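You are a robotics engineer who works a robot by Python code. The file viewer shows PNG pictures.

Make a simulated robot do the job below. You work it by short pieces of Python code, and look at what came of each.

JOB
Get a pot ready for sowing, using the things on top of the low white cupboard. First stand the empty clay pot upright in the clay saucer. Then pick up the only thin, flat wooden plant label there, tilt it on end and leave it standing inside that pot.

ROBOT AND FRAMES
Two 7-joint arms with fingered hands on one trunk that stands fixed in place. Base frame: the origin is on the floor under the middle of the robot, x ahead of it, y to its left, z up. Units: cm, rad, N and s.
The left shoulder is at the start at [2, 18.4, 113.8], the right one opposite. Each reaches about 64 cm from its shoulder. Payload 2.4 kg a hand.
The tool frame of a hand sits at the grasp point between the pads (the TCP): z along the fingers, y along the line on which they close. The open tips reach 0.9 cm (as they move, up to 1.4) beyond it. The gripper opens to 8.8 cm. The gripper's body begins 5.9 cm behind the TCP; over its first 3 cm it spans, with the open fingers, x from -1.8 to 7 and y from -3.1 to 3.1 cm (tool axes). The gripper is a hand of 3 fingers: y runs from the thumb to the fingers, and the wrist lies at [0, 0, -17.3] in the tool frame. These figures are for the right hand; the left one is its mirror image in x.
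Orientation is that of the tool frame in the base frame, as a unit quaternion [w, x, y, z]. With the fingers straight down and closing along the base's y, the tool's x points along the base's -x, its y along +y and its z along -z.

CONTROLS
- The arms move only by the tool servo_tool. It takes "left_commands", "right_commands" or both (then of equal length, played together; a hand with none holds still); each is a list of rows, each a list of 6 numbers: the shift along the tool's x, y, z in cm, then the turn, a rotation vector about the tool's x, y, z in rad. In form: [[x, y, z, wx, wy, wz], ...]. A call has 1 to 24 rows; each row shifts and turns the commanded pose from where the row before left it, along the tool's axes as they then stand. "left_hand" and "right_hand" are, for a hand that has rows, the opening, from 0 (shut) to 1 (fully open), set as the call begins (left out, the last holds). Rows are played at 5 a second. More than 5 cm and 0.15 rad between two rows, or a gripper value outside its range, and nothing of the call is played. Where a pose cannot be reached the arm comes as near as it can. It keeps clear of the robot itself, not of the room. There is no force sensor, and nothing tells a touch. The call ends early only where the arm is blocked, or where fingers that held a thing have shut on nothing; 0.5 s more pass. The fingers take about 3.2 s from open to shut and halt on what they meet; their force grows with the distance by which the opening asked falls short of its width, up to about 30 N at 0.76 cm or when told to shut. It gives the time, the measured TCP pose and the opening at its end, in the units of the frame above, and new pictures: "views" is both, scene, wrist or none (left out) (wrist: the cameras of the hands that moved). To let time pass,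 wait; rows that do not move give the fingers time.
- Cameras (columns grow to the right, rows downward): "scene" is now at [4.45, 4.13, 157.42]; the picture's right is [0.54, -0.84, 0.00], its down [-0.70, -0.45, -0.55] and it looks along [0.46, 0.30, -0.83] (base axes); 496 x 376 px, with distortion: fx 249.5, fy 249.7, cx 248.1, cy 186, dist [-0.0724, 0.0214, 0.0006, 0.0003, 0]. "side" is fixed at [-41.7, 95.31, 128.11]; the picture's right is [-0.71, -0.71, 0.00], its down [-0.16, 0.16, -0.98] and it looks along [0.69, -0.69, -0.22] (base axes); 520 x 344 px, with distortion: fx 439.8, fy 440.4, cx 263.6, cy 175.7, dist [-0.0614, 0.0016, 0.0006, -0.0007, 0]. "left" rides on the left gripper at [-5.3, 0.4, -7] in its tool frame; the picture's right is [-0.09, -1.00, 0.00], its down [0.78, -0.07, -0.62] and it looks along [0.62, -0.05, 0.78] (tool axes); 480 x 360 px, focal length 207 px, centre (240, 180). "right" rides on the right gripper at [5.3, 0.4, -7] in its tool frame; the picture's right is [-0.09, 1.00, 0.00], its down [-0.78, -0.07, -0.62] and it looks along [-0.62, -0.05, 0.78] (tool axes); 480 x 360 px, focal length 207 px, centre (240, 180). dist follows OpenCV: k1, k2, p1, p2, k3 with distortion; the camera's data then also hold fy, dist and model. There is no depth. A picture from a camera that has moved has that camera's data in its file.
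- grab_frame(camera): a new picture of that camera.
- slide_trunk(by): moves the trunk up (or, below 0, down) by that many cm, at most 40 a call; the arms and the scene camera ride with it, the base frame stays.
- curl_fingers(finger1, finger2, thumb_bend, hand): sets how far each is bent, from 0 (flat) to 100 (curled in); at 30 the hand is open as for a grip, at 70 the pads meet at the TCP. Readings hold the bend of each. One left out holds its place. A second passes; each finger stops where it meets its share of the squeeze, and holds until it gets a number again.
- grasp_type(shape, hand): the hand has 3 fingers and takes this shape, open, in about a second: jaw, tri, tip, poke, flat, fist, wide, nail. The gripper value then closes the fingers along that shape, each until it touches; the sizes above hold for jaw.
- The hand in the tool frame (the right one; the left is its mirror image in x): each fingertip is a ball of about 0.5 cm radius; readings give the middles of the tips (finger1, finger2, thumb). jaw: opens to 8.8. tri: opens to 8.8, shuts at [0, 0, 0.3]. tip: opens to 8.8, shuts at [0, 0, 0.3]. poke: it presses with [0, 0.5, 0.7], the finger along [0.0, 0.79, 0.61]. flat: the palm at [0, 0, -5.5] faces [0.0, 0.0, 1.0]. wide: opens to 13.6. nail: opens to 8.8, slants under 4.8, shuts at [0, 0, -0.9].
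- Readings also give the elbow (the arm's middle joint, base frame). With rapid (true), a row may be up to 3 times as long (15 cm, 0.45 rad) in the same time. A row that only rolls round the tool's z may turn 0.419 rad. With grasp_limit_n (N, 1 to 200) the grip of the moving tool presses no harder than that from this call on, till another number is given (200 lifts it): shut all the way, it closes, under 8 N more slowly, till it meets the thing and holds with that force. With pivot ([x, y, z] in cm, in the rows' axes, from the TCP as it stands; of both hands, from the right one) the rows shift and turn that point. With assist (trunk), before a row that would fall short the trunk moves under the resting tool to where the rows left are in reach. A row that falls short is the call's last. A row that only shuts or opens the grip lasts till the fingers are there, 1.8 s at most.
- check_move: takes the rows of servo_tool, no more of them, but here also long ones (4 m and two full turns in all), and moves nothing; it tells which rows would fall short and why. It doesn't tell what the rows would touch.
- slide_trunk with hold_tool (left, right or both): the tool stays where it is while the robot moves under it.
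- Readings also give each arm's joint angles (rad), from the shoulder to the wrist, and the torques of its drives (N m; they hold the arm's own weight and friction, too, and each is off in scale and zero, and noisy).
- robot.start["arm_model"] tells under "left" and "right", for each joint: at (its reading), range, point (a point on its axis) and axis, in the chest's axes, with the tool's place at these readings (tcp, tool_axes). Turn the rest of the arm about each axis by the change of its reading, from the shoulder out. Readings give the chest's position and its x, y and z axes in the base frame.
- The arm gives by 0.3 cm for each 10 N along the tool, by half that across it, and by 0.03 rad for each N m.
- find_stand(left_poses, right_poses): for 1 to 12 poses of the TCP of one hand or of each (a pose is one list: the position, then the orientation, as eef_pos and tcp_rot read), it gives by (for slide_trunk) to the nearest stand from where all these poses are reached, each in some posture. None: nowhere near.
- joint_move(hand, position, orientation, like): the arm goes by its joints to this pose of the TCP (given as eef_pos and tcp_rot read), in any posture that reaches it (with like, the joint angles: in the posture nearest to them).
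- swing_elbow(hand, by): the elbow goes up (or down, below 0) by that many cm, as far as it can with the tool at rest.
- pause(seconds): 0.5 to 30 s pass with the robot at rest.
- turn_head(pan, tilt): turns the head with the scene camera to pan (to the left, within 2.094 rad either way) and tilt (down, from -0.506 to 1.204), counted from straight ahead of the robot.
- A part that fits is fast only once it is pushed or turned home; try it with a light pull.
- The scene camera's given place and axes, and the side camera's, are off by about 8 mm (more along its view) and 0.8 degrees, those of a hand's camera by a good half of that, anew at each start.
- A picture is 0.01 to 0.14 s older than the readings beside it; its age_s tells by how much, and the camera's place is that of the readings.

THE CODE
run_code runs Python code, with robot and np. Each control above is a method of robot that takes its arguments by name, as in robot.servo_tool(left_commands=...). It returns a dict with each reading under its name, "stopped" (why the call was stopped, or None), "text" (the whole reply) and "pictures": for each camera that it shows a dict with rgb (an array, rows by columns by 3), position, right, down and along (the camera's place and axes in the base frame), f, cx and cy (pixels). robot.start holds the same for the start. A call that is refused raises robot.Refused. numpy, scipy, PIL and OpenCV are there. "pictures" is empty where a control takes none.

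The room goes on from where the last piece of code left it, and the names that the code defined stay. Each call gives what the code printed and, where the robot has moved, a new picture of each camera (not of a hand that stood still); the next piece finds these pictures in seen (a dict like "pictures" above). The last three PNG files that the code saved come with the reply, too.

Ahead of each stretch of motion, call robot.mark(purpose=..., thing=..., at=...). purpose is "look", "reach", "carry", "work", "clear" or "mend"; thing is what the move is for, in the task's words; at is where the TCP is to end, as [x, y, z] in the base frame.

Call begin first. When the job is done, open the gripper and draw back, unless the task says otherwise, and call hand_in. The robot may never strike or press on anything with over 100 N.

Request:
begin()

```text
The code runs in /workdir/runs/start0.
time_s: 0.0
left_eef_pos: [27.8, 33.49, 113.08]
left_tcp_rot: [0.0, 0.0, 1.0, 0.001]
left_width: 8.8
left_shape: jaw
left_bend: [30.0, 30.0, 30.0]
left_fingertips: [[-0.85, 4.85, 0.32], [0.82, 4.83, 0.35], [0.03, -5.0, 0.33]]
left_joint angles: [2.864, 0.026, -0.618, 1.712, 0.148, -1.19, 0.911]
left_joint torques: [3.99, -1.99, 0.0, -2.19, -0.03, 0.08, 0.02]
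left_elbow: [10.83, 20.63, 136.14]
right_eef_pos: [27.5, 1.22, 114.41]
right_tcp_rot: [0.001, -0.001, 1.0, 0.0]
right_width: 8.8
right_shape: jaw
right_bend: [30.0, 30.0, 30.0]
right_fingertips: [[0.8, 4.91, 0.47], [-0.78, 4.85, 0.41], [0.01, -4.97, 0.32]]
right_joint angles: [2.665, 0.007, 0.941, 1.529, -0.394, -1.34, -0.595]
right_joint torques: [4.88, 1.55, 1.25, -2.02, 0.0, -0.01, 0.02]
right_elbow: [14.36, -16.29, 134.44]
trunk travel left (down, up): [-35.2, 47.8]
chest position: [0.06, 0.02, 113.83]
chest axes: [[1.0, 0.0004, -0.0002], [-0.0004, 1.0, -0.0001], [0.0002, 0.0001, 1.0]]
head pan, tilt: [0.569, 0.986]
at 0 s; pictures: scene, right, left, side
```

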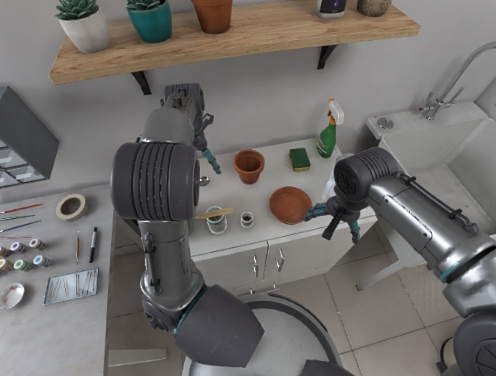

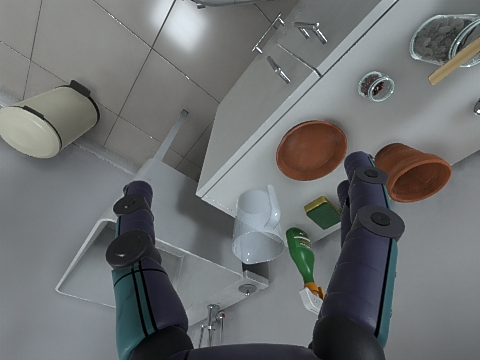

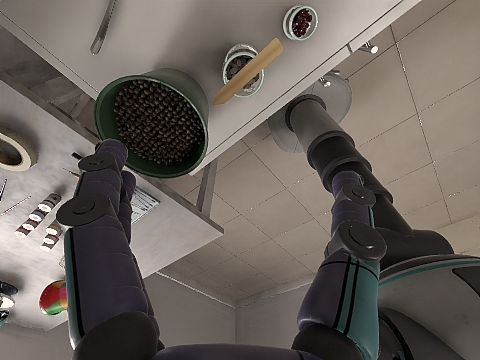

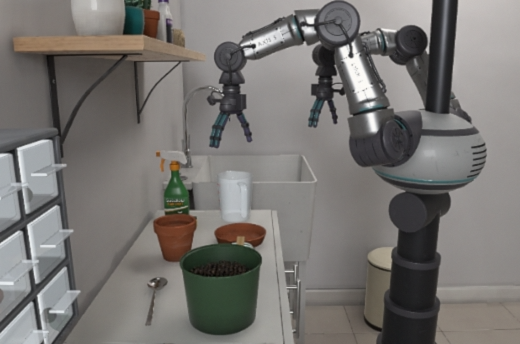

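```python
from PIL import Image
import cv2, json
S=robot.start
print(S.keys())
for k,p in S['pictures'].items():
    print(k,{a:(b if a!='rgb' else b.shape) for a,b in p.items()})
print(S['arm_model'])
def big(p,box,s,name):
    im=Image.fromarray(p['rgb']).crop(box); im=im.resize((im.width*s,im.height*s),Image.BICUBIC); im.save(name)
big(S['pictures']['scene'],(170,110,370,260),5,'a.png')
big(S['pictures']['side'],(120,160,320,344),5,'b.png')
big(S['pictures']['left'],(170,0,340,130),6,'c.png')
```

```text
dict_keys(['stopped', 'text', 'time_s', 'left_eef_pos', 'left_tcp_rot', 'left_width', 'left_shape', 'left_bend', 'left_fingertips', 'left_joint angles', 'left_joint torques', 'left_elbow', 'right_eef_pos', 'right_tcp_rot', 'right_width', 'right_shape', 'right_bend', 'right_fingertips', 'right_joint angles', 'right_joint torques', 'right_elbow', 'trunk travel left (down, up)', 'chest position', 'chest axes', 'head pan, tilt', 'pictures', 'arm_model'])
scene {'position': array([  4.45,   4.13, 157.42]), 'right': array([ 0.5395, -0.842 ,  0.    ]), 'down': array([-0.7023, -0.45  , -0.5516]), 'along': array([ 0.4644,  0.2976, -0.8341]), 'f': 249.5, 'cx': 248.1, 'cy': 186.0, 'fy': 249.7, 'dist': array([-0.0724,  0.0214,  0.0006,  0.0003,  0.    ]), 'model': 'radial', 'age_s': 0.133, 'rgb': (376, 496, 3)}
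right {'position': array([ 22.33,   1.7 , 121.25]), 'right': array([0.0845, 0.9964, 0.0012]), 'down': array([ 0.7784, -0.0668,  0.6242]), 'along': array([ 0.622 , -0.0519, -0.7813]), 'f': 206.7, 'cx': 240.0, 'cy': 180.0, 'age_s': 0.131, 'rgb': (360, 480, 3)}
left {'position': array([ 32.97,  33.92, 119.99]), 'right': array([ 8.480e-02, -9.964e-01, -7.000e-04]), 'down': array([-0.7808, -0.0669,  0.6211]), 'along': array([-0.6189, -0.0522, -0.7837]), 'f': 206.7, 'cx': 240.0, 'cy': 180.0, 'age_s': 0.121, 'rgb': (360, 480, 3)}
side {'position': array([-41.7 ,  95.31, 128.11]), 'right': array([-0.7067, -0.7076,  0.    ]), 'down': array([-0.1564,  0.1562, -0.9753]), 'along': array([ 0.69  , -0.6892, -0.2211]), 'f': 439.8, 'cx': 263.6, 'cy': 175.7, 'fy': 440.4, 'dist': array([-0.0614,  0.0016,  0.0006, -0.0007,  0.    ]), 'model': 'radial', 'age_s': 0.105, 'rgb': (344, 520, 3)}
{'left': {'at': [2.86461, 0.02635, -0.61732, 1.71287, 0.14888, -1.19014, 0.91141], 'range': [[-1.15192, 2.96706], [-0.40143, 2.56563], [-2.56563, 2.56563], [0.03491, 2.51327], [-2.86234, 2.86234], [-2.00713, 2.00713], [-3.00197, 3.00197]], 'point': [[1.98, 12.31, 0.02], [1.98, 18.42, 0.03], [3.94, 18.61, 6.93], [10.56, 20.57, 22.4], [16.74, 24.87, 22.19], [27.75, 33.41, 16.61], [27.76, 33.41, 11.11]], 'axis': [[0.0, -1.0, -0.0001], [-0.9619, 0.0, 0.2733], [-0.2732, -0.0263, -0.9616], [-0.5626, 0.8152, 0.1376], [-0.7337, -0.5691, 0.3713], [0.6129, -0.7901, 0.0001], [-0.0002, 0.0, 1.0]], 'slides': [False, False, False, False, False, False, False], 'tcp': [27.76, 33.41, -0.7], 'tool_axes': [[-1.0, -0.0004, -0.0002], [-0.0004, 1.0, 0.0], [0.0002, 0.0, -1.0]]}, 'right': {'at': [2.66582, 0.00628, 0.94126, 1.52821, -0.39497, -1.34041, -0.59428], 'range': [[-1.15192, 2.96706], [-0.40143, 2.56563], [-2.56563, 2.56563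], [0.03491, 2.51327], [-2.86234, 2.86234], [-2.00713, 2.00713], [-3.00197, 3.00197]], 'point': [[1.98, -12.33, 0.02], [1.98, -18.44, 0.02], [5.26, -18.49, 6.4], [14.3, -16.48, 20.59], [19.29, -10.88, 21.35], [27.47, 1.24, 17.94], [27.48, 1.25, 12.44]], 'axis': [[0.0, -1.0, -0.0001], [0.889, 0.0, -0.4578], [0.4578, -0.0063, 0.889], [-0.7169, 0.5887, 0.3734], [0.5448, 0.8073, -0.2269], [0.8291, -0.5591, 0.0015], [0.0021, 0.0004, -1.0]], 'slides': [False, False, False, False, False, False, False], 'tcp': [27.51, 1.25, 0.63], 'tool_axes': [[-1.0, -0.0011, -0.0021], [-0.0011, 1.0, 0.0004], [0.0021, 0.0004, -1.0]]}}
at 0 s; pictures: a.png, b.png, c.png
```

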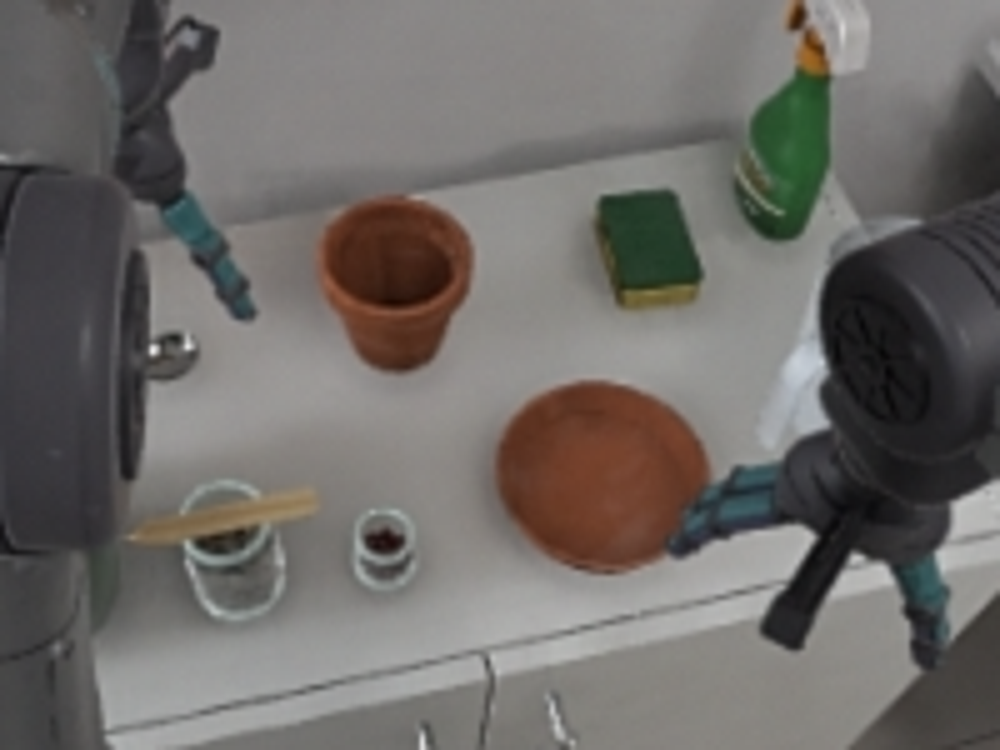

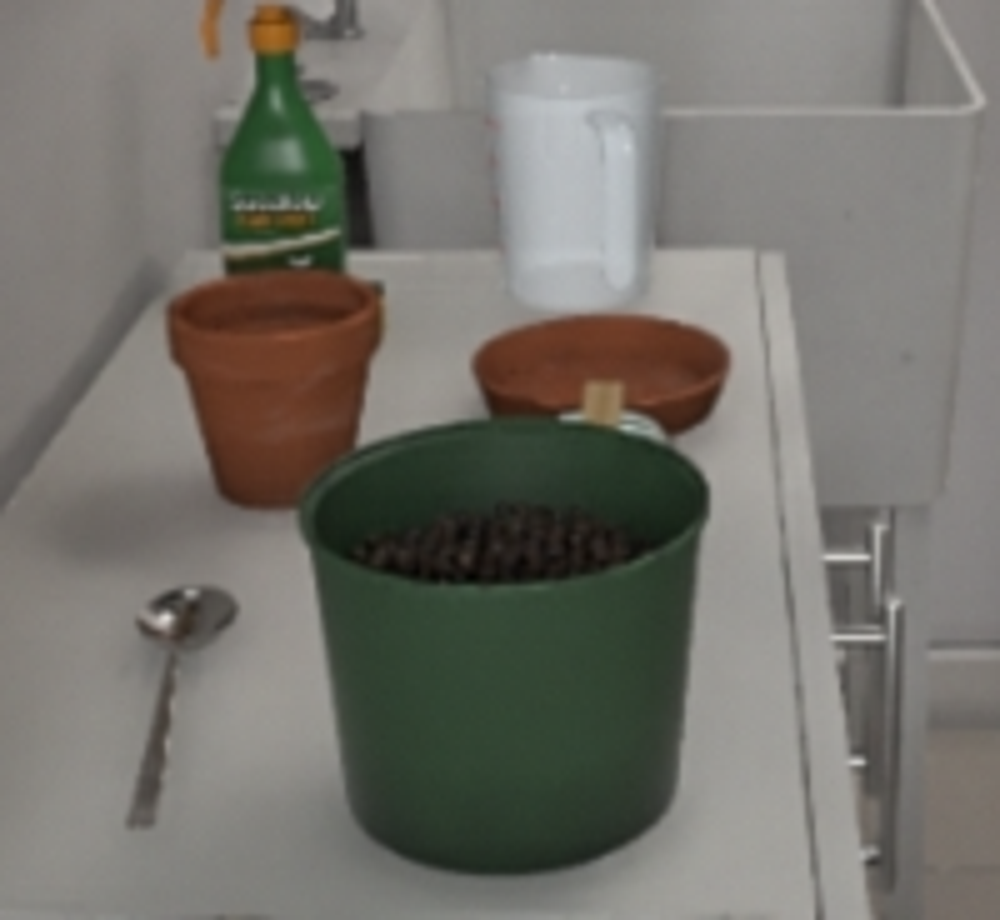

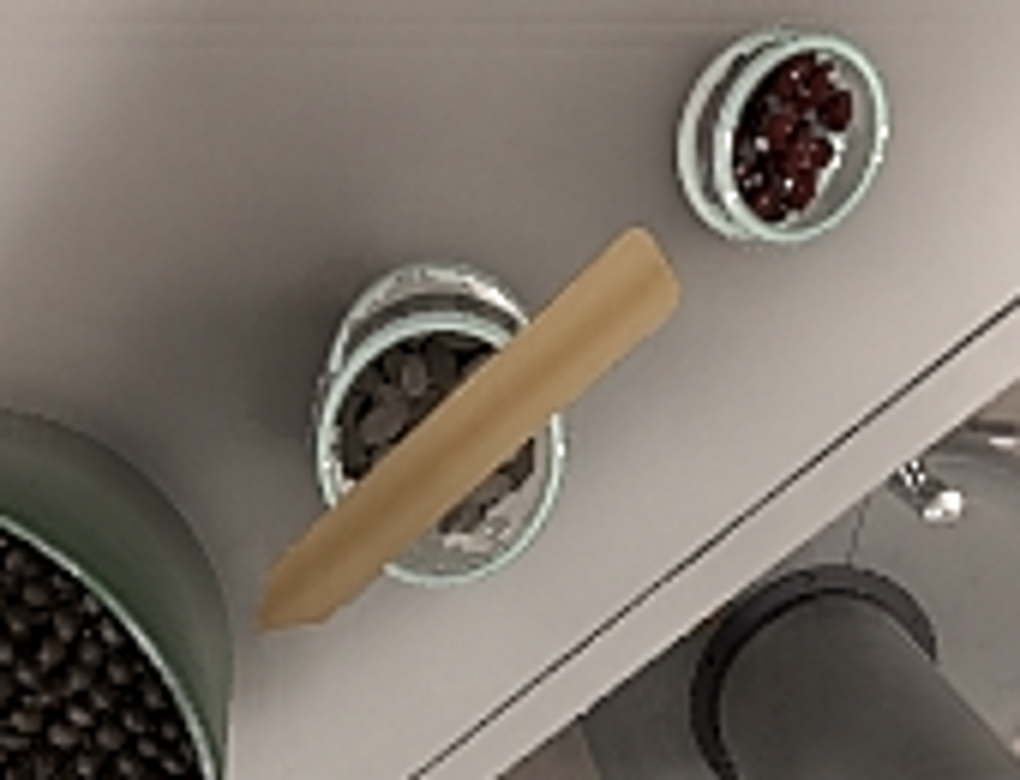

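```python
from scipy.spatial.transform import Rotation as Rot
from scipy.optimize import least_squares
np.set_printoptions(precision=3,suppress=True)
P0=S['pictures']
def Kd(p):
    K=np.array([[p['f'],0,p['cx']],[0,p.get('fy',p['f']),p['cy']],[0,0,1.]])
    return K,np.array(p.get('dist',np.zeros(5)),float)
def ray(p,uv):
    K,d=Kd(p)
    x=cv2.undistortPoints(np.array([[uv]],float),K,d)[0,0]
    v=x[0]*p['right']+x[1]*p['down']+p['along']
    return np.array(p['position'],float),v/np.linalg.norm(v)
def proj(p,X):
    X=np.atleast_2d(np.array(X,float))-p['position']
    C=np.stack([X@p['right'],X@p['down'],X@p['along']],1)
    K,d=Kd(p)
    return cv2.projectPoints(C,np.zeros(3),np.zeros(3),K,d)[0][:,0]
def tri(obs):
    A=np.zeros((3,3));b=np.zeros(3)
    for p,uv in obs:
        o,v=ray(p,uv);M=np.eye(3)-np.outer(v,v);A+=M;b+=M@o
    X=np.linalg.solve(A,b)
    return X,[np.round(proj(p,X)[0]-uv,1) for p,uv in obs]
def onz(p,uv,z):
    o,v=ray(p,uv);return o+v*(z-o[2])/v[2]
def un(box,s,xy): return (box[0]+(xy[0]+.5)/s-.5,box[1]+(xy[1]+.5)/s-.5)
big(P0['right'],(260,0,480,220),5,'a.png')
big(P0['scene'],(0,0,496,376),2,'b.png')
big(P0['side'],(0,0,520,344),2,'c.png')
sc=lambda x,y:un((170,110),5,(x,y)); sd=lambda x,y:un((120,160),5,(x,y)); lf=lambda x,y:un((170,0),6,(x,y))
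print('label blunt',tri([(P0['scene'],sc(318,500)),(P0['left'],lf(662,260)),(P0['side'],sd(603,382))]))
print('label tip',tri([(P0['scene'],sc(128,538)),(P0['left'],lf(260,628))]))
print('small jar',tri([(P0['scene'],sc(385,536)),(P0['left'],lf(803,137))]))
print('big jar',tri([(P0['scene'],sc(226,524)),(P0['left'],lf(443,448))]))
print('pot rim',tri([(P0['scene'],sc(396,255)),(P0['side'],sd(275,303))]))
print('saucer rim',tri([(P0['scene'],sc(604,474)),(P0['side'],sd(602,358))]))
print('spoon',tri([(P0['scene'],sc(172,355)),(P0['side'],sd(187,616))]))
```

```text
label blunt (array([31.874, 28.434, 90.506]), [array([-3.7, -1.5]), array([ 6.4, -9.7]), array([3.9, 1.3])])
label tip (array([23.449, 36.145, 90.485]), [array([-3. , -0.5]), array([ 5.6, -3.2])])
small jar (array([33.813, 24.639, 84.651]), [array([-2.9,  1.1]), array([ 6.4, -6.7])])
big jar (array([27.548, 32.182, 89.376]), [array([-3.3,  0.1]), array([ 6.3, -4.7])])
pot rim (array([51.43 , 34.089, 90.84 ]), [array([-0.4, -2.8]), array([3. , 2.3])])
saucer rim (array([47.531, 14.791, 84.077]), [array([-0.2, -2.4]), array([2.5, 1.5])])
spoon (array([40.568, 46.903, 81.521]), [array([-0.2, -2. ]), array([2.7, 1.9])])
at 0 s; pictures: a.png, b.png, c.png
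```

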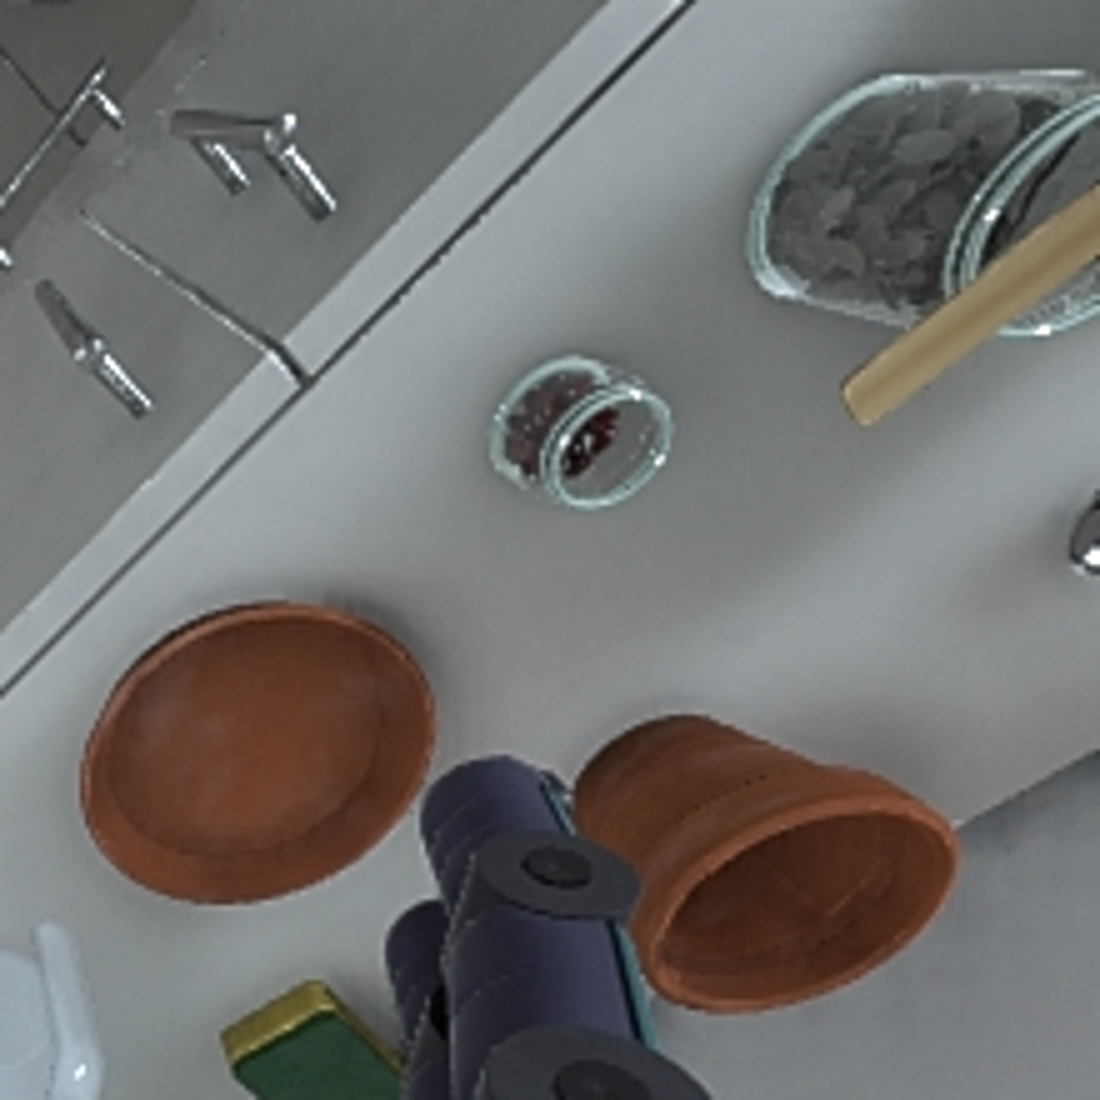

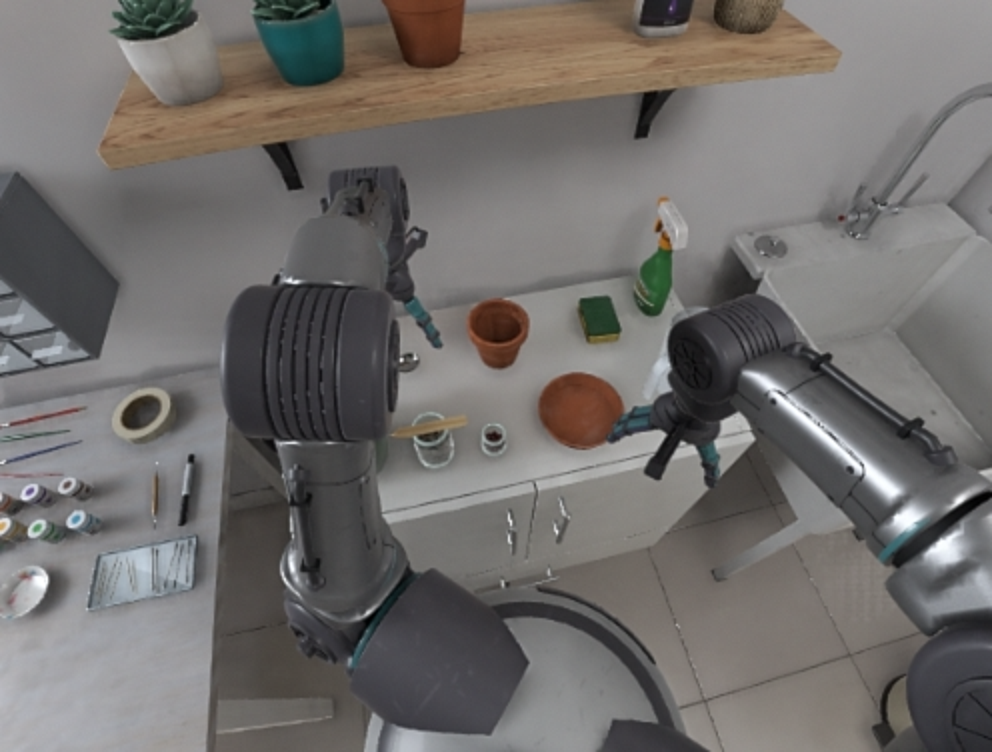

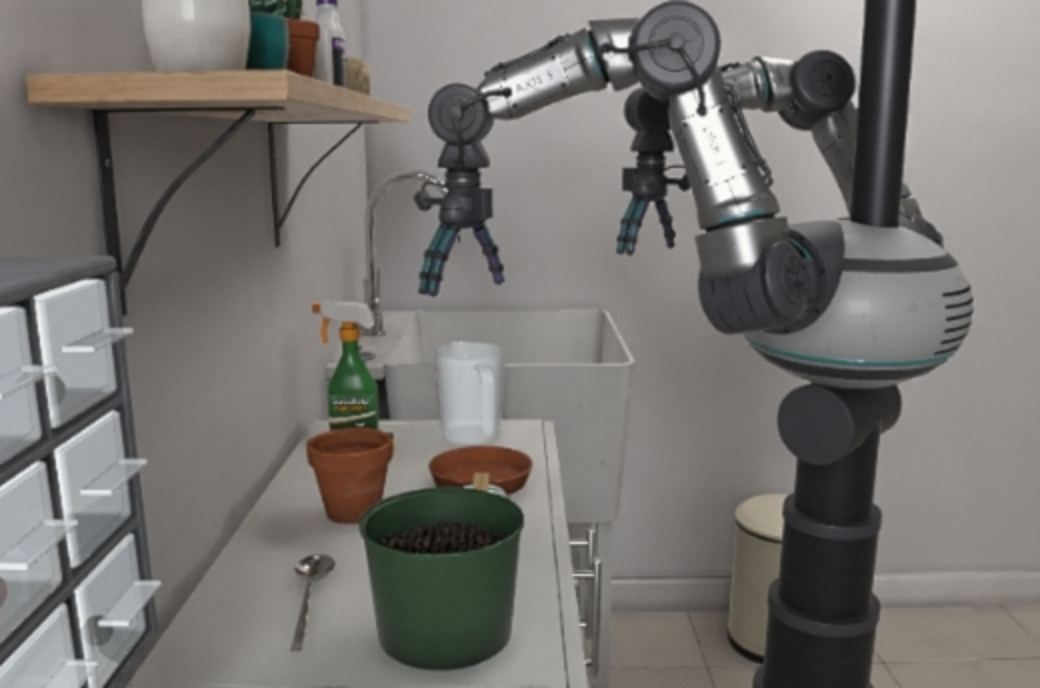

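```python
from PIL import ImageDraw
def q2R(q): return Rot.from_quat([q[1],q[2],q[3],q[0]]).as_matrix()
def R2q(R):
    q=Rot.from_matrix(R).as_quat(); return [float(q[3]),float(q[0]),float(q[1]),float(q[2])]
def pose(r,h): return np.array(r[h+'_eef_pos'],float),q2R(r[h+'_tcp_rot'])
def tips(r,h):
    p,R=pose(r,h); return p+np.array(r[h+'_fingertips'])@R.T
def over(p,box,s,name=None,pts=(),curves=()):
    im=Image.fromarray(p['rgb']).crop(box); im=im.resize((im.width*s,im.height*s),Image.BICUBIC)
    d=ImageDraw.Draw(im)
    f=lambda uv:((uv[0]-box[0]+.5)*s-.5,(uv[1]-box[1]+.5)*s-.5)
    for X in pts:
        if (np.array(X)-p['position'])@p['along']<=0: continue
        u,v=f(proj(p,X)[0]); d.ellipse((u-3,v-3,u+3,v+3),outline=(255,0,0),width=2)
    for C in curves:
        for uv in proj(p,C):
            u,v=f(uv); d.ellipse((u-1,v-1,u+1,v+1),fill=(0,255,255))
    if name: im.save(name)
    return im
T=np.vstack([tips(S,'left'),tips(S,'right')]); print(T)
over(P0['side'],(190,80,350,160),7,'a.png',T)
over(P0['scene'],(190,140,380,290),6,'b.png',T)
over(P0['left'],(0,0,480,260),3,'c.png',T)
```

```text
[[ 28.65   38.341 112.77 ]
 [ 26.98   38.321 112.74 ]
 [ 27.77   28.491 112.74 ]
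 [ 26.691   6.128 113.938]
 [ 28.271   6.072 114.002]
 [ 27.501  -3.75  114.09 ]]
at 0 s; pictures: a.png, b.png, c.png
```

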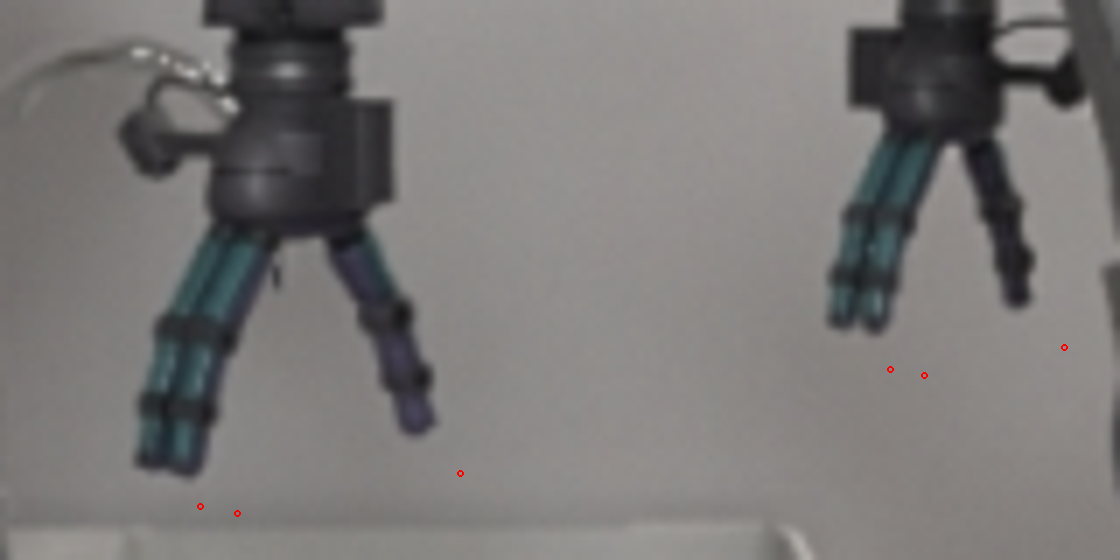

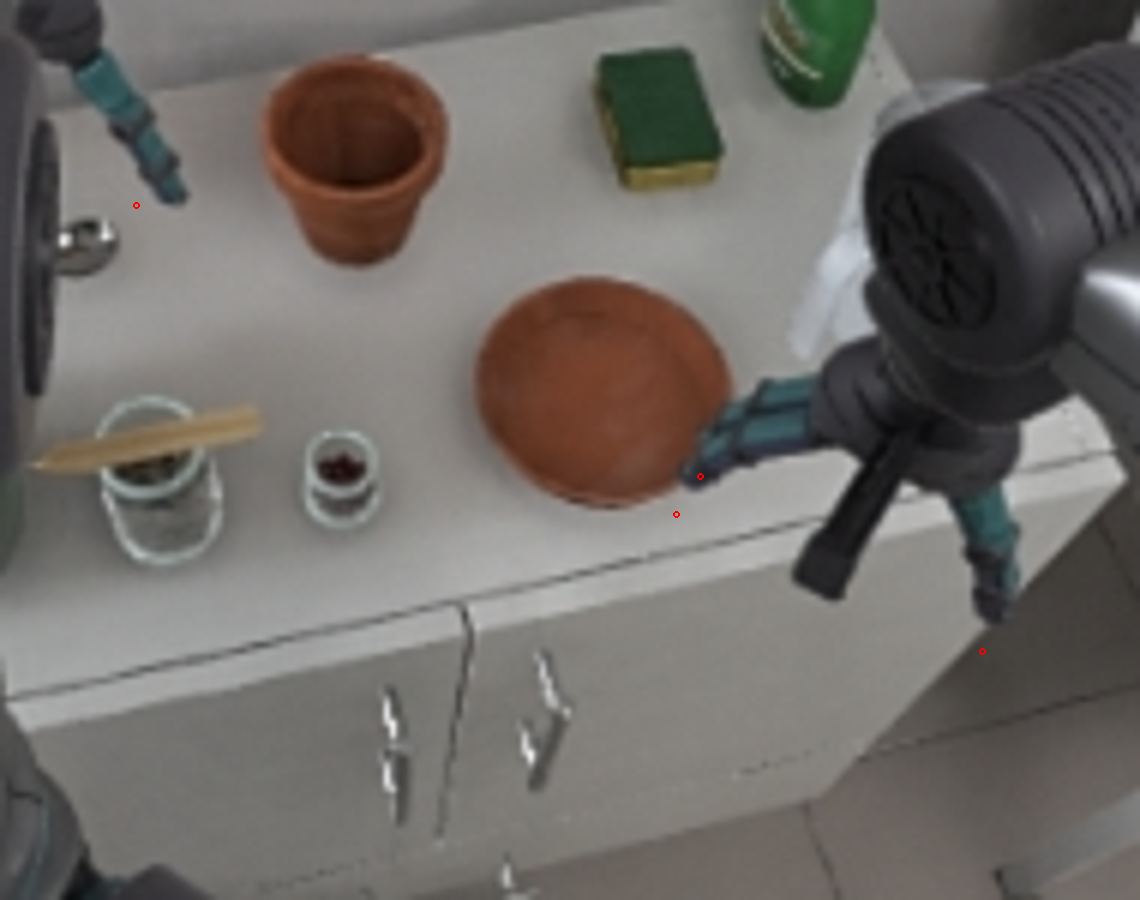

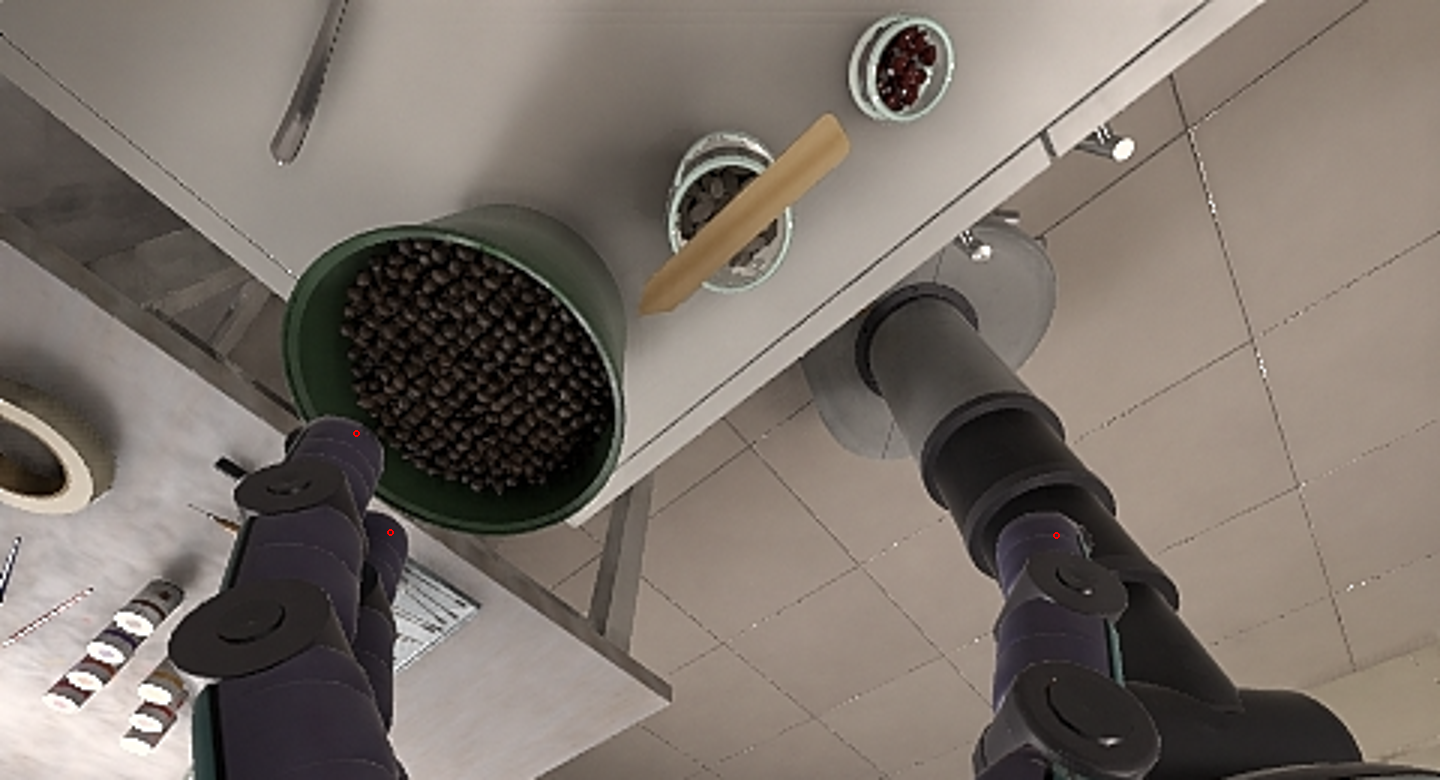

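```python
rt=lambda x,y:un((260,0),5,(x,y)); sd7=lambda x,y:un((190,80),7,(x,y)); sc6=lambda x,y:un((190,140),6,(x,y)); lf3=lambda x,y:un((0,0),3,(x,y))
s2=lambda x,y:un((0,0),2,(x,y))
def corr(p,c):
    R=np.stack([p['right'],p['down'],p['along']],1)
    R2=R@Rot.from_rotvec(c[3:]).as_matrix()
    q=dict(p); q['position']=p['position']+R@c[:3]; q['right'],q['down'],q['along']=R2.T
    return q
known=[('side',T[0],sd7(152,454),.6),('side',T[1],sd7(186,460),.6),('side',T[2],sd7(416,420),.6),('side',T[3],sd7(875,320),.6),('side',T[4],sd7(841,316),.6),('side',T[5],sd7(1016,296),.6),
('scene',T[2],sc6(173,191),.8),('scene',T[3],sc6(697,474),.8),('scene',T[5],sc6(992,607),.8),
('left',T[0],lf3(346,453),3),('left',T[1],lf3(378,542),3),('left',T[2],lf3(1040,546),3),
('right',T[3],rt(482,815),3),('right',T[4],rt(437,952),3),('right',T[5],(139,192),3)]
feats={'blunt':[('scene',sc(318,500)),('left',lf(662,260)),('side',sd(603,382)),('right',rt(850,406))],
'tip':[('scene',sc(128,538)),('left',lf(260,628))],
'sjar':[('scene',sc(385,536)),('left',lf(803,137)),('right',rt(610,447))],
'bjar':[('scene',sc(226,524)),('left',lf(443,448))],
'gap':[('scene',sc(485,652)),('left',lf3(1043,134)),('right',rt(308,383))],
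'spoonend':[('side',sd(141,826)),('left',lf3(283,162))],
'spoon':[('scene',sc(172,355)),('side',sd(187,616))],
'pot':[('scene',sc(396,255)),('side',sd(275,303)),('right',rt(797,903))],
'saucer':[('scene',sc(604,474)),('side',sd(602,358)),('right',rt(259,755))],
'corner':[('scene',sc6(1128,478)),('side',sd(783,254)),('right',(196,194))],
'handle':[('scene',sc6(567,712)),('left',lf3(1123,148)),('right',rt(88,355))],
'handle2':[('left',lf3(983,253)),('right',rt(283,130))],
'shelfL':[('scene',s2(99,151)),('side',s2(287,71))],
'shelfR':[('scene',s2(841,52)),('side',s2(411,109))],
}
cams=['scene','side','left','right']
sig={'scene':[.8,.8,1.2,.014,.014,.014],'side':[.8,.8,1.2,.014,.014,.014],'left':[.4,.4,.5,.008,.008,.008],'right':[.4,.4,.5,.008,.008,.008]}
names=list(feats)
X0=np.array([tri([(P0[c],uv) for c,uv in feats[n]])[0] for n in names])
def res(x):
    C={c:corr(P0[c],x[6*i:6*i+6]) for i,c in enumerate(cams)}
    r=[x[6*i:6*i+6]/sig[c] for i,c in enumerate(cams)]
    for c,X,uv,s in known: r.append((proj(C[c],X)[0]-uv)/s)
    for j,n in enumerate(names):
        for c,uv in feats[n]: r.append((proj(C[c],x[24+3*j:27+3*j])[0]-uv)/(1.5 if n in('pot','saucer','spoon') else .7))
    return np.concatenate(r)
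o=least_squares(res,np.r_[np.zeros(24),X0.ravel()],loss='soft_l1')
CC={c:o.x[6*i:6*i+6] for i,c in enumerate(cams)}
print(CC); C0={c:corr(P0[c],CC[c]) for c in cams}
F={}
for j,n in enumerate(names):
    F[n]=o.x[24+3*j:27+3*j]; print(n,F[n],[np.round(proj(C0[c],F[n])[0]-uv,1) for c,uv in feats[n]])
for c,X,uv,s in known: print(c,proj(C0[c],X)[0]-uv)
```

```text
{'scene': array([-0.346,  0.721, -1.844, -0.001, -0.012,  0.013]), 'side': array([ 0.576,  0.466, -0.42 , -0.013,  0.01 ,  0.005]), 'left': array([ 0.172, -0.168, -0.125,  0.   ,  0.003,  0.001]), 'right': array([-0.224, -0.64 , -0.707,  0.003,  0.   ,  0.001])}
blunt [31.04  28.438 88.993] [array([-0.1, -0.1]), array([ 0.3, -0.2]), array([0. , 0.2]), array([ 0.2, -0.2])]
tip [22.629 36.834 88.932] [array([0.5, 0.1]), array([-0.2,  0.1])]
sjar [33.246 24.904 84.096] [array([ 0. , -0.3]), array([-0.2,  0.4]), array([-0.2,  0.4])]
bjar [26.898 32.663 88.127] [array([ 0.1, -0. ]), array([-0.,  0.])]
gap [31.191 15.83  79.715] [array([0. , 0.1]), array([ 0.3, -0.5]), array([ 0.2, -0.7])]
spoonend [26.267 57.342 80.08 ] [array([-0., -0.]), array([0., 0.])]
spoon [38.461 47.501 81.066] [array([0. , 0.5]), array([-0.2, -0.2])]
pot [49.542 34.387 89.898] [array([-0.3,  0.4]), array([0.3, 0.5]), array([0.1, 0.7])]
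saucer [45.526 15.048 82.696] [array([-0.7,  0.3]), array([0.7, 0.5]), array([0.1, 1. ])]
corner [ 58.282 -13.577  79.55 ] [array([-0. ,  0.2]), array([-0.2, -0.1]), array([-0., -0.])]
handle [30.609  8.402 74.775] [array([-0. , -0.4]), array([ 0.1, -0.1]), array([-0.1, -0.3])]
handle2 [23.938 15.134 75.182] [array([-0.2,  0.4]), array([-0.1,  0.3])]
shelfL [ 18.334  59.027 133.002] [array([-0. , -0.1]), array([0. , 0.1])]
shelfR [ 74.531   3.066 132.952] [array([0., 0.]), array([-0. , -0.1])]
side [-0.052 -0.212]
side [ 0.306 -0.021]
side [-0.583 -0.068]
side [0.084 0.301]
side [0.233 0.084]
side [-0.014 -0.266]
scene [-0.509 -0.101]
scene [-0.086  0.733]
scene [ 0.291 -0.154]
left [-0.082 -1.747]
left [0.754 0.835]
left [-0.618  0.217]
right [-0.144 -1.151]
right [-0.489  0.015]
right [0.127 0.576]
at 0 s; pictures: none, as the robot has not moved
```

```python
def circ(c,r,n=60):
    t=np.linspace(0,2*np.pi,n,endpoint=False); return np.array(c)+r*np.stack([np.cos(t),np.sin(t),0*t],1)
def fitc(obs,x0,fixz=None):
    def rs(x):
        out=[]
        z=x[2] if fixz is None else fixz
        for p,uvs in obs:
            Q=proj(p,circ([x[0],x[1],z],x[3],360))
            for uv in uvs:
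                i=np.argmin(np.linalg.norm(Q-uv,axis=1)); t=Q[(i+1)%360]-Q[i-1]; t/=np.linalg.norm(t); d=uv-Q[i]
                out.append(t[0]*d[1]-t[1]*d[0])
        return np.array(out)
    o=least_squares(rs,x0,diff_step=1e-4); return o.x,np.sqrt(np.mean(o.fun**2))
pot,e=fitc([(C0['scene'],[sc(319,258),sc(472,258),sc(398,197)]),(C0['side'],[sd(168,312),sd(383,298),sd(275,270)]),(C0['right'],[rt(958,860),rt(750,1012),rt(880,965),rt(650,985),rt(900,795)])],[49.5,34.4,89.9,5.3]); print('pot',pot,e)
potb,e=fitc([(C0['scene'],[sc(398,371),sc(365,360),sc(432,358)]),(C0['side'],[sd(280,507),sd(240,502),sd(219,488)]),(C0['right'],[rt(690,714),rt(630,730),rt(585,770)])],[49.5,34.4,79.7,3.5]); print('potb',potb,e)
sau,e=fitc([(C0['scene'],[sc(497,465),sc(595,380),sc(690,425),sc(600,570),sc(525,530),sc(530,402)]),(C0['side'],[sd(472,364),sd(731,354),sd(602,314)]),(C0['right'],[rt(80,790),rt(230,905),rt(436,720),rt(290,603),rt(380,835),rt(390,635)])],[45.5,15,82.7,7.5]); print('saucer',sau,e)
bj,e=fitc([(C0['scene'],[sc(222,481),sc(226,567),sc(181,522),sc(271,527)]),(C0['left'],[lf(318,450),lf(440,312),lf(567,450),lf(445,585)]),(C0['right'],[rt(1040,337),rt(958,270),rt(1020,160),rt(1095,108)])],[26.9,32.7,88.3,3]); print('bjar',bj,e)
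gp,e=fitc([(C0['left'],[lf3(284,340),lf3(400,225),lf3(622,420),lf3(500,533),lf3(560,290)]),(C0['side'],[sd(299,520),sd(710,495),sd(505,417),sd(505,592)])],[18,45,93,8]); print('green',gp,e)
for n,xy in dict(b1=(640,220),b2=(686,298),s1=(272,562),s2=(322,620),t=(260,628),m1=(520,335),m2=(550,415)).items(): print(n,onz(C0['left'],lf(*xy),88.9))
cs=[circ(a[:3],a[3]) for a in (pot,potb,sau,bj,gp)]
over(C0['scene'],(170,110,370,260),5,'a.png',curves=cs);over(C0['side'],(120,160,320,344),5,'b.png',curves=cs);over(C0['right'],(260,0,480,220),5,'c.png',curves=cs)
```

```text
pot [49.755 34.295 90.018  5.485] 0.3015770048877128
potb [49.77  34.399 80.087  3.38 ] 0.08311250339334017
saucer [46.018 14.879 82.657  7.492] 0.25825778011634193
bjar [26.875 32.64  88.74   2.852] 0.487463214518772
green [18.663 45.077 92.328  7.866] 0.5825610429799617
b1 [31.65  29.048 88.9  ]
b2 [30.385 27.805 88.9  ]
s1 [24.229 36.532 88.9  ]
s2 [22.961 35.287 88.9  ]
t [22.634 36.811 88.9  ]
m1 [29.406 31.238 88.9  ]
m2 [27.927 30.359 88.9  ]
at 0 s; pictures: a.png, b.png, c.png
```

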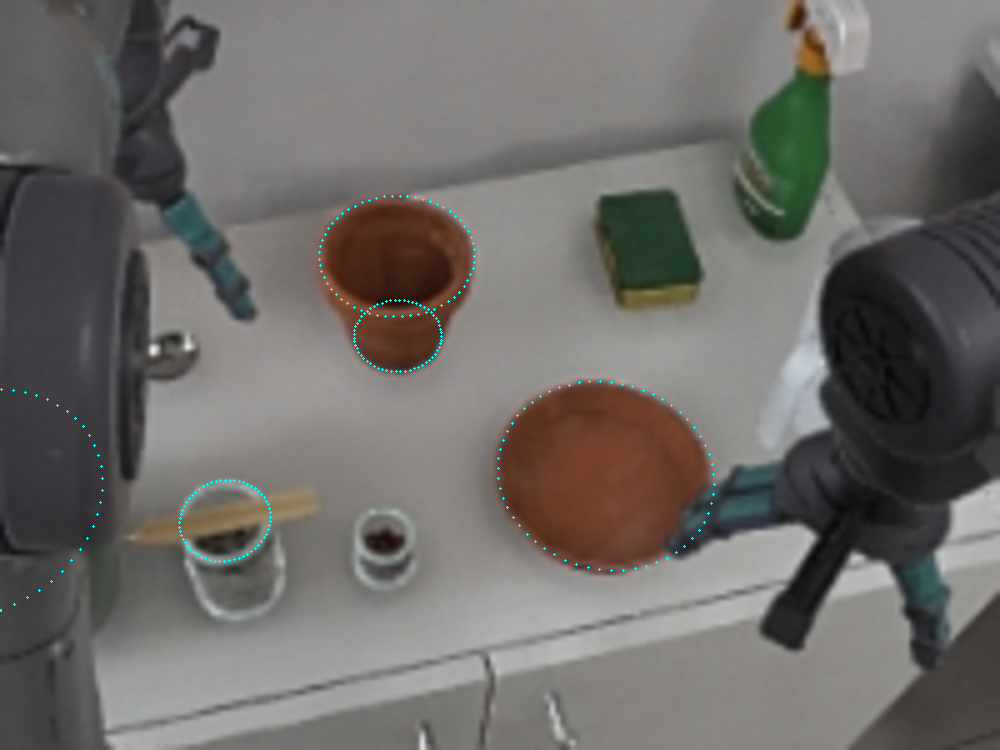

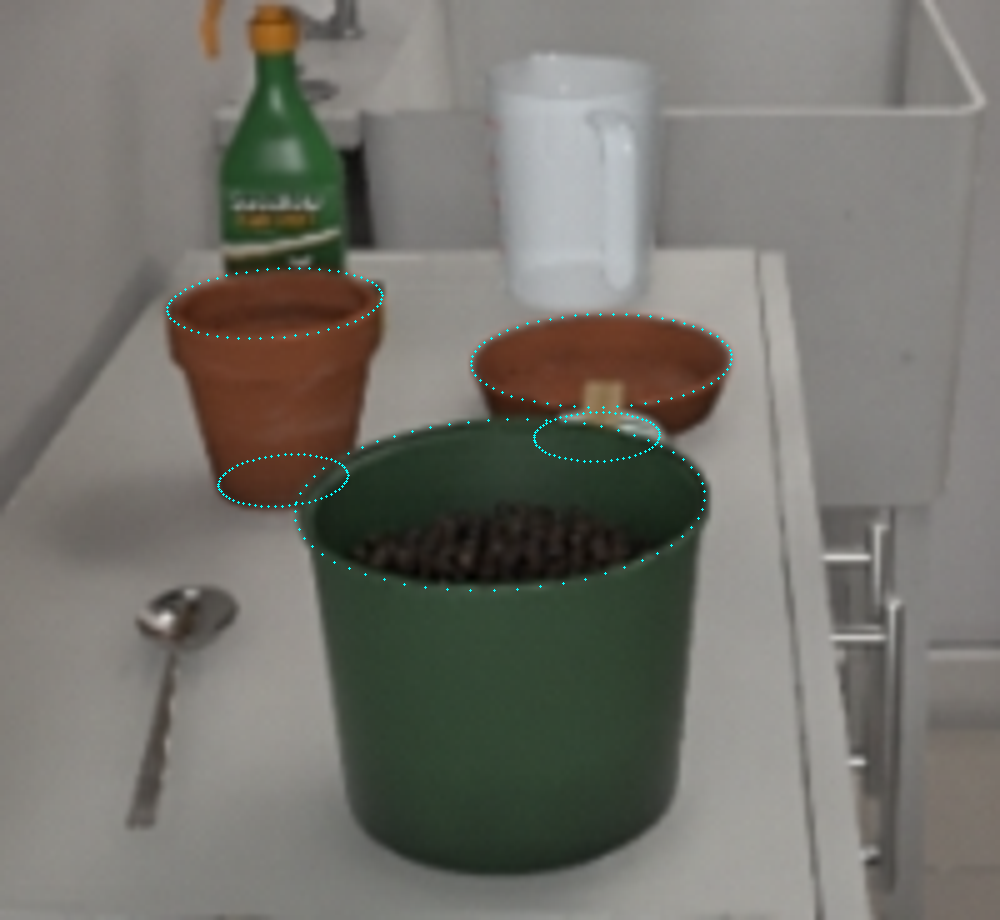

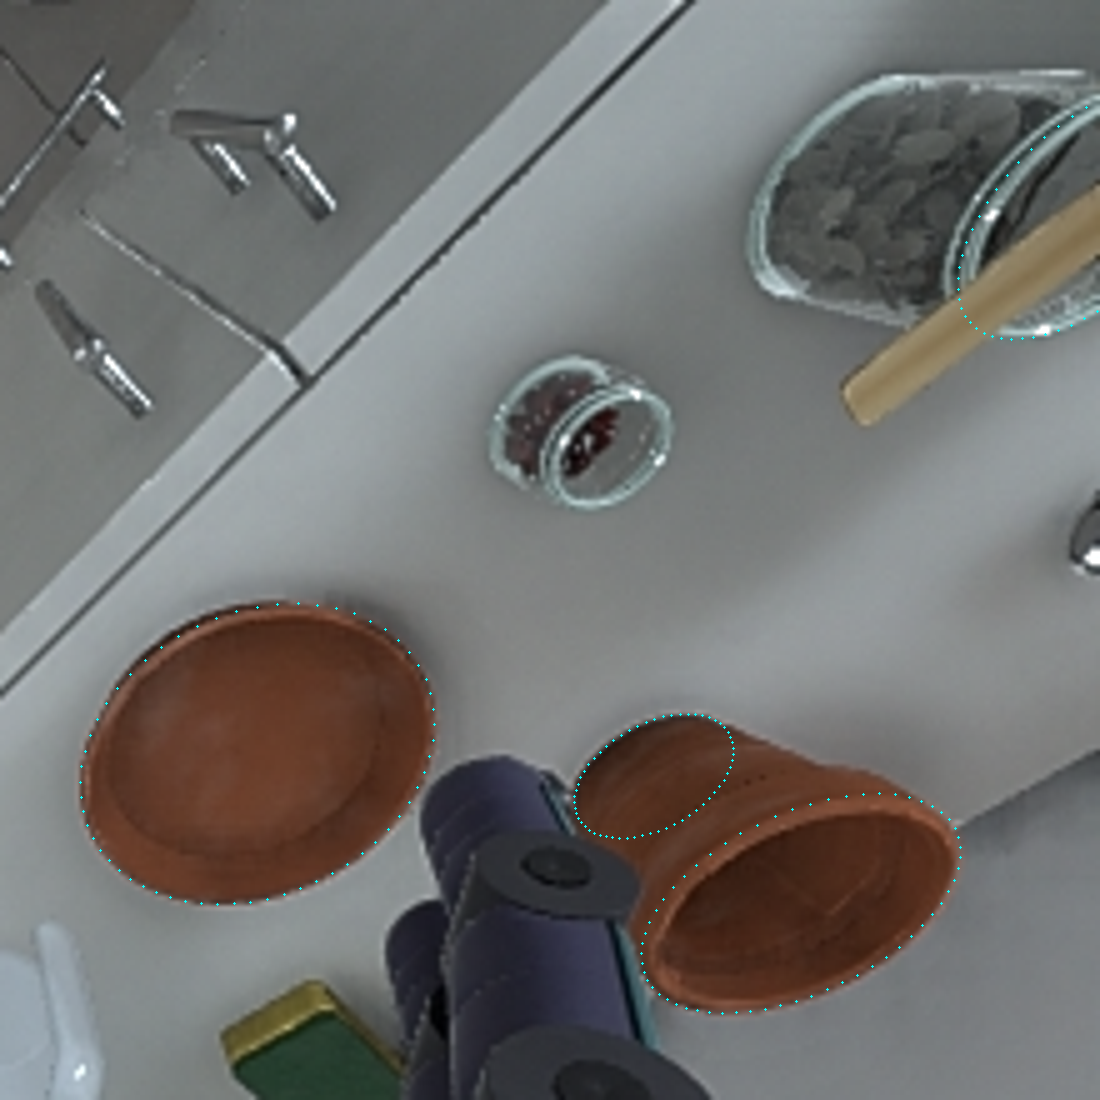

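```python
from scipy.interpolate import CubicSpline, PchipInterpolator
from scipy.spatial.transform import RotationSpline
Z=np.array([0,0,1.])
def hd(a): a=np.radians(a); return np.array([np.cos(a),np.sin(a),0])
def Rrim(h,t):
    u=hd(h);t=np.radians(t); z=-Z*np.cos(t)+u*np.sin(t); y=u*np.cos(t)+Z*np.sin(t); return np.stack([np.cross(y,z),y,z],1)
def path(wps,vs=3.0,ws=0.11,n=None):
    Ps=np.array([w[0] for w in wps],float); R0=wps[0][1]
    rv=np.array([Rot.from_matrix(R0.T@w[1]).as_rotvec() for w in wps])
    d=[max(np.linalg.norm(Ps[i+1]-Ps[i])/vs,Rot.from_matrix(wps[i][1].T@wps[i+1][1]).magnitude()/ws,1e-3) for i in range(len(wps)-1)]
    s=np.r_[0,np.cumsum(d)]
    if n is None: n=min(24,max(2,int(np.ceil(s[-1]))+2))
    w=np.minimum(1,np.minimum(np.arange(1,n+1),np.arange(n,0,-1))/3.); t=np.cumsum(w)/w.sum()*s[-1]
    fp=PchipInterpolator(s,Ps); fr=PchipInterpolator(s,rv)
    return [wps[0]]+[(fp(a),R0@Rot.from_rotvec(fr(a)).as_matrix()) for a in t]
def rows(ps):
    return [[float(v) for v in np.r_[a[1].T@(b[0]-a[0]),Rot.from_matrix(a[1].T@b[1]).as_rotvec()]] for a,b in zip(ps[:-1],ps[1:])]
def show(r,h='left'):
    print(r['stopped'],{k:r[k] for k in r if k.startswith(h) or k in('time_s','chest position')})
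cur=pose(S,'left')
pc=np.array([49.75,34.3,0]); H=30
Rg=Rrim(H,15); rimp=pc-hd(H)*5.1+Z*90.1
pre=(rimp-Rg[:,2]*4,Rg)
pp=path([cur,pre]); print(len(pp),pre[0])
print(robot.check_move(left_commands=rows(pp))['text'])
g=(rimp+Rg[:,2]*3,Rg)
scn=np.array([46.0,14.9,0]); H2=5; Rp=Rrim(H2,15); pl=(scn-hd(H2)*5.1+Z*90.7+Rp[:,2]*3,Rp)
print(robot.check_move(left_commands=rows([cur,pre,g,(g[0]+Z*6,Rg),(pl[0]+Z*5,Rp),pl]))['text'])
```

```text
13 [44.437 31.232 93.964]
every row is in reach
left fingertips at the last pose, as now bent (base frame): [[49.0, 32.9, 95.0], [48.2, 34.2, 95.0], [40.3, 28.8, 92.4]]
every row is in reach
left fingertips at the last pose, as now bent (base frame): [[46.5, 14.0, 88.8], [46.4, 15.6, 88.8], [37.0, 14.0, 86.3]]
at 0 s; pictures: scene, side
```

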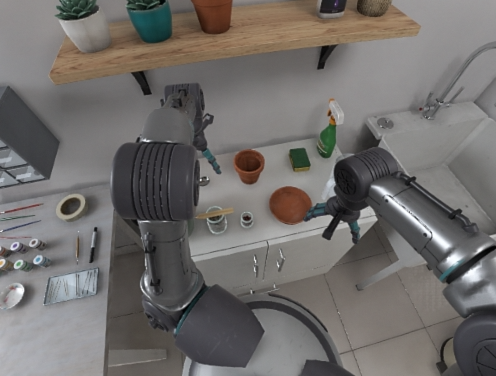

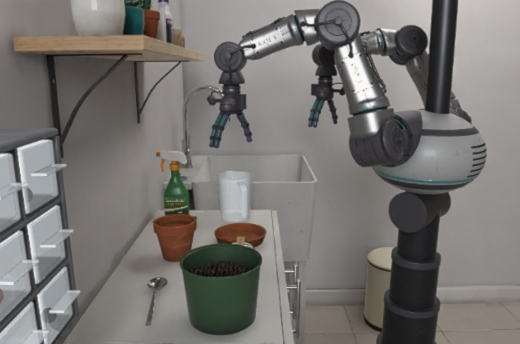

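```python
robot.mark(purpose='reach',thing='empty clay pot',at=[float(v) for v in g[0]])
r=robot.servo_tool(left_commands=rows(pp),left_hand=0.36,views='both'); show(r)
def pics(cs=('scene','side','left','right')):
    return {c:corr(robot.grab_frame(camera=c)['pictures'][c],CC[c]) for c in cs}
C1=pics(); r1=r
T1=tips(r,'left')
over(C1['side'],(140,150,250,270),9,'a.png',T1,cs[:2]);over(C1['left'],(0,0,480,360),3,'b.png',T1,cs[:2]);over(C1['right'],(340,110,480,250),7,'c.png',T1,cs[:2])
```

```text
None {'time_s': 2.9, 'left_eef_pos': [44.57, 31.12, 94.04], 'left_tcp_rot': [0.065, 0.495, 0.859, 0.113], 'left_width': 3.22, 'left_shape': 'jaw', 'left_bend': [56.0, 56.0, 56.0], 'left_fingertips': [[-0.77, 2.07, 0.23], [0.82, 2.05, 0.26], [-0.02, -2.23, 0.36]], 'left_joint angles': [2.115, 0.209, -0.162, 1.272, -0.065, -0.579, 0.314], 'left_joint torques': [7.61, -0.87, 0.44, -1.9, -0.12, 0.19, 0.04], 'left_elbow': [23.37, 23.85, 123.64], "left joints allow a turn about the tool's z of": [3.84, -3.316], 'chest position': [0.07, 0.02, 113.83]}
at 3 s; pictures: scene, left, side, a.png, b.png, c.png
```

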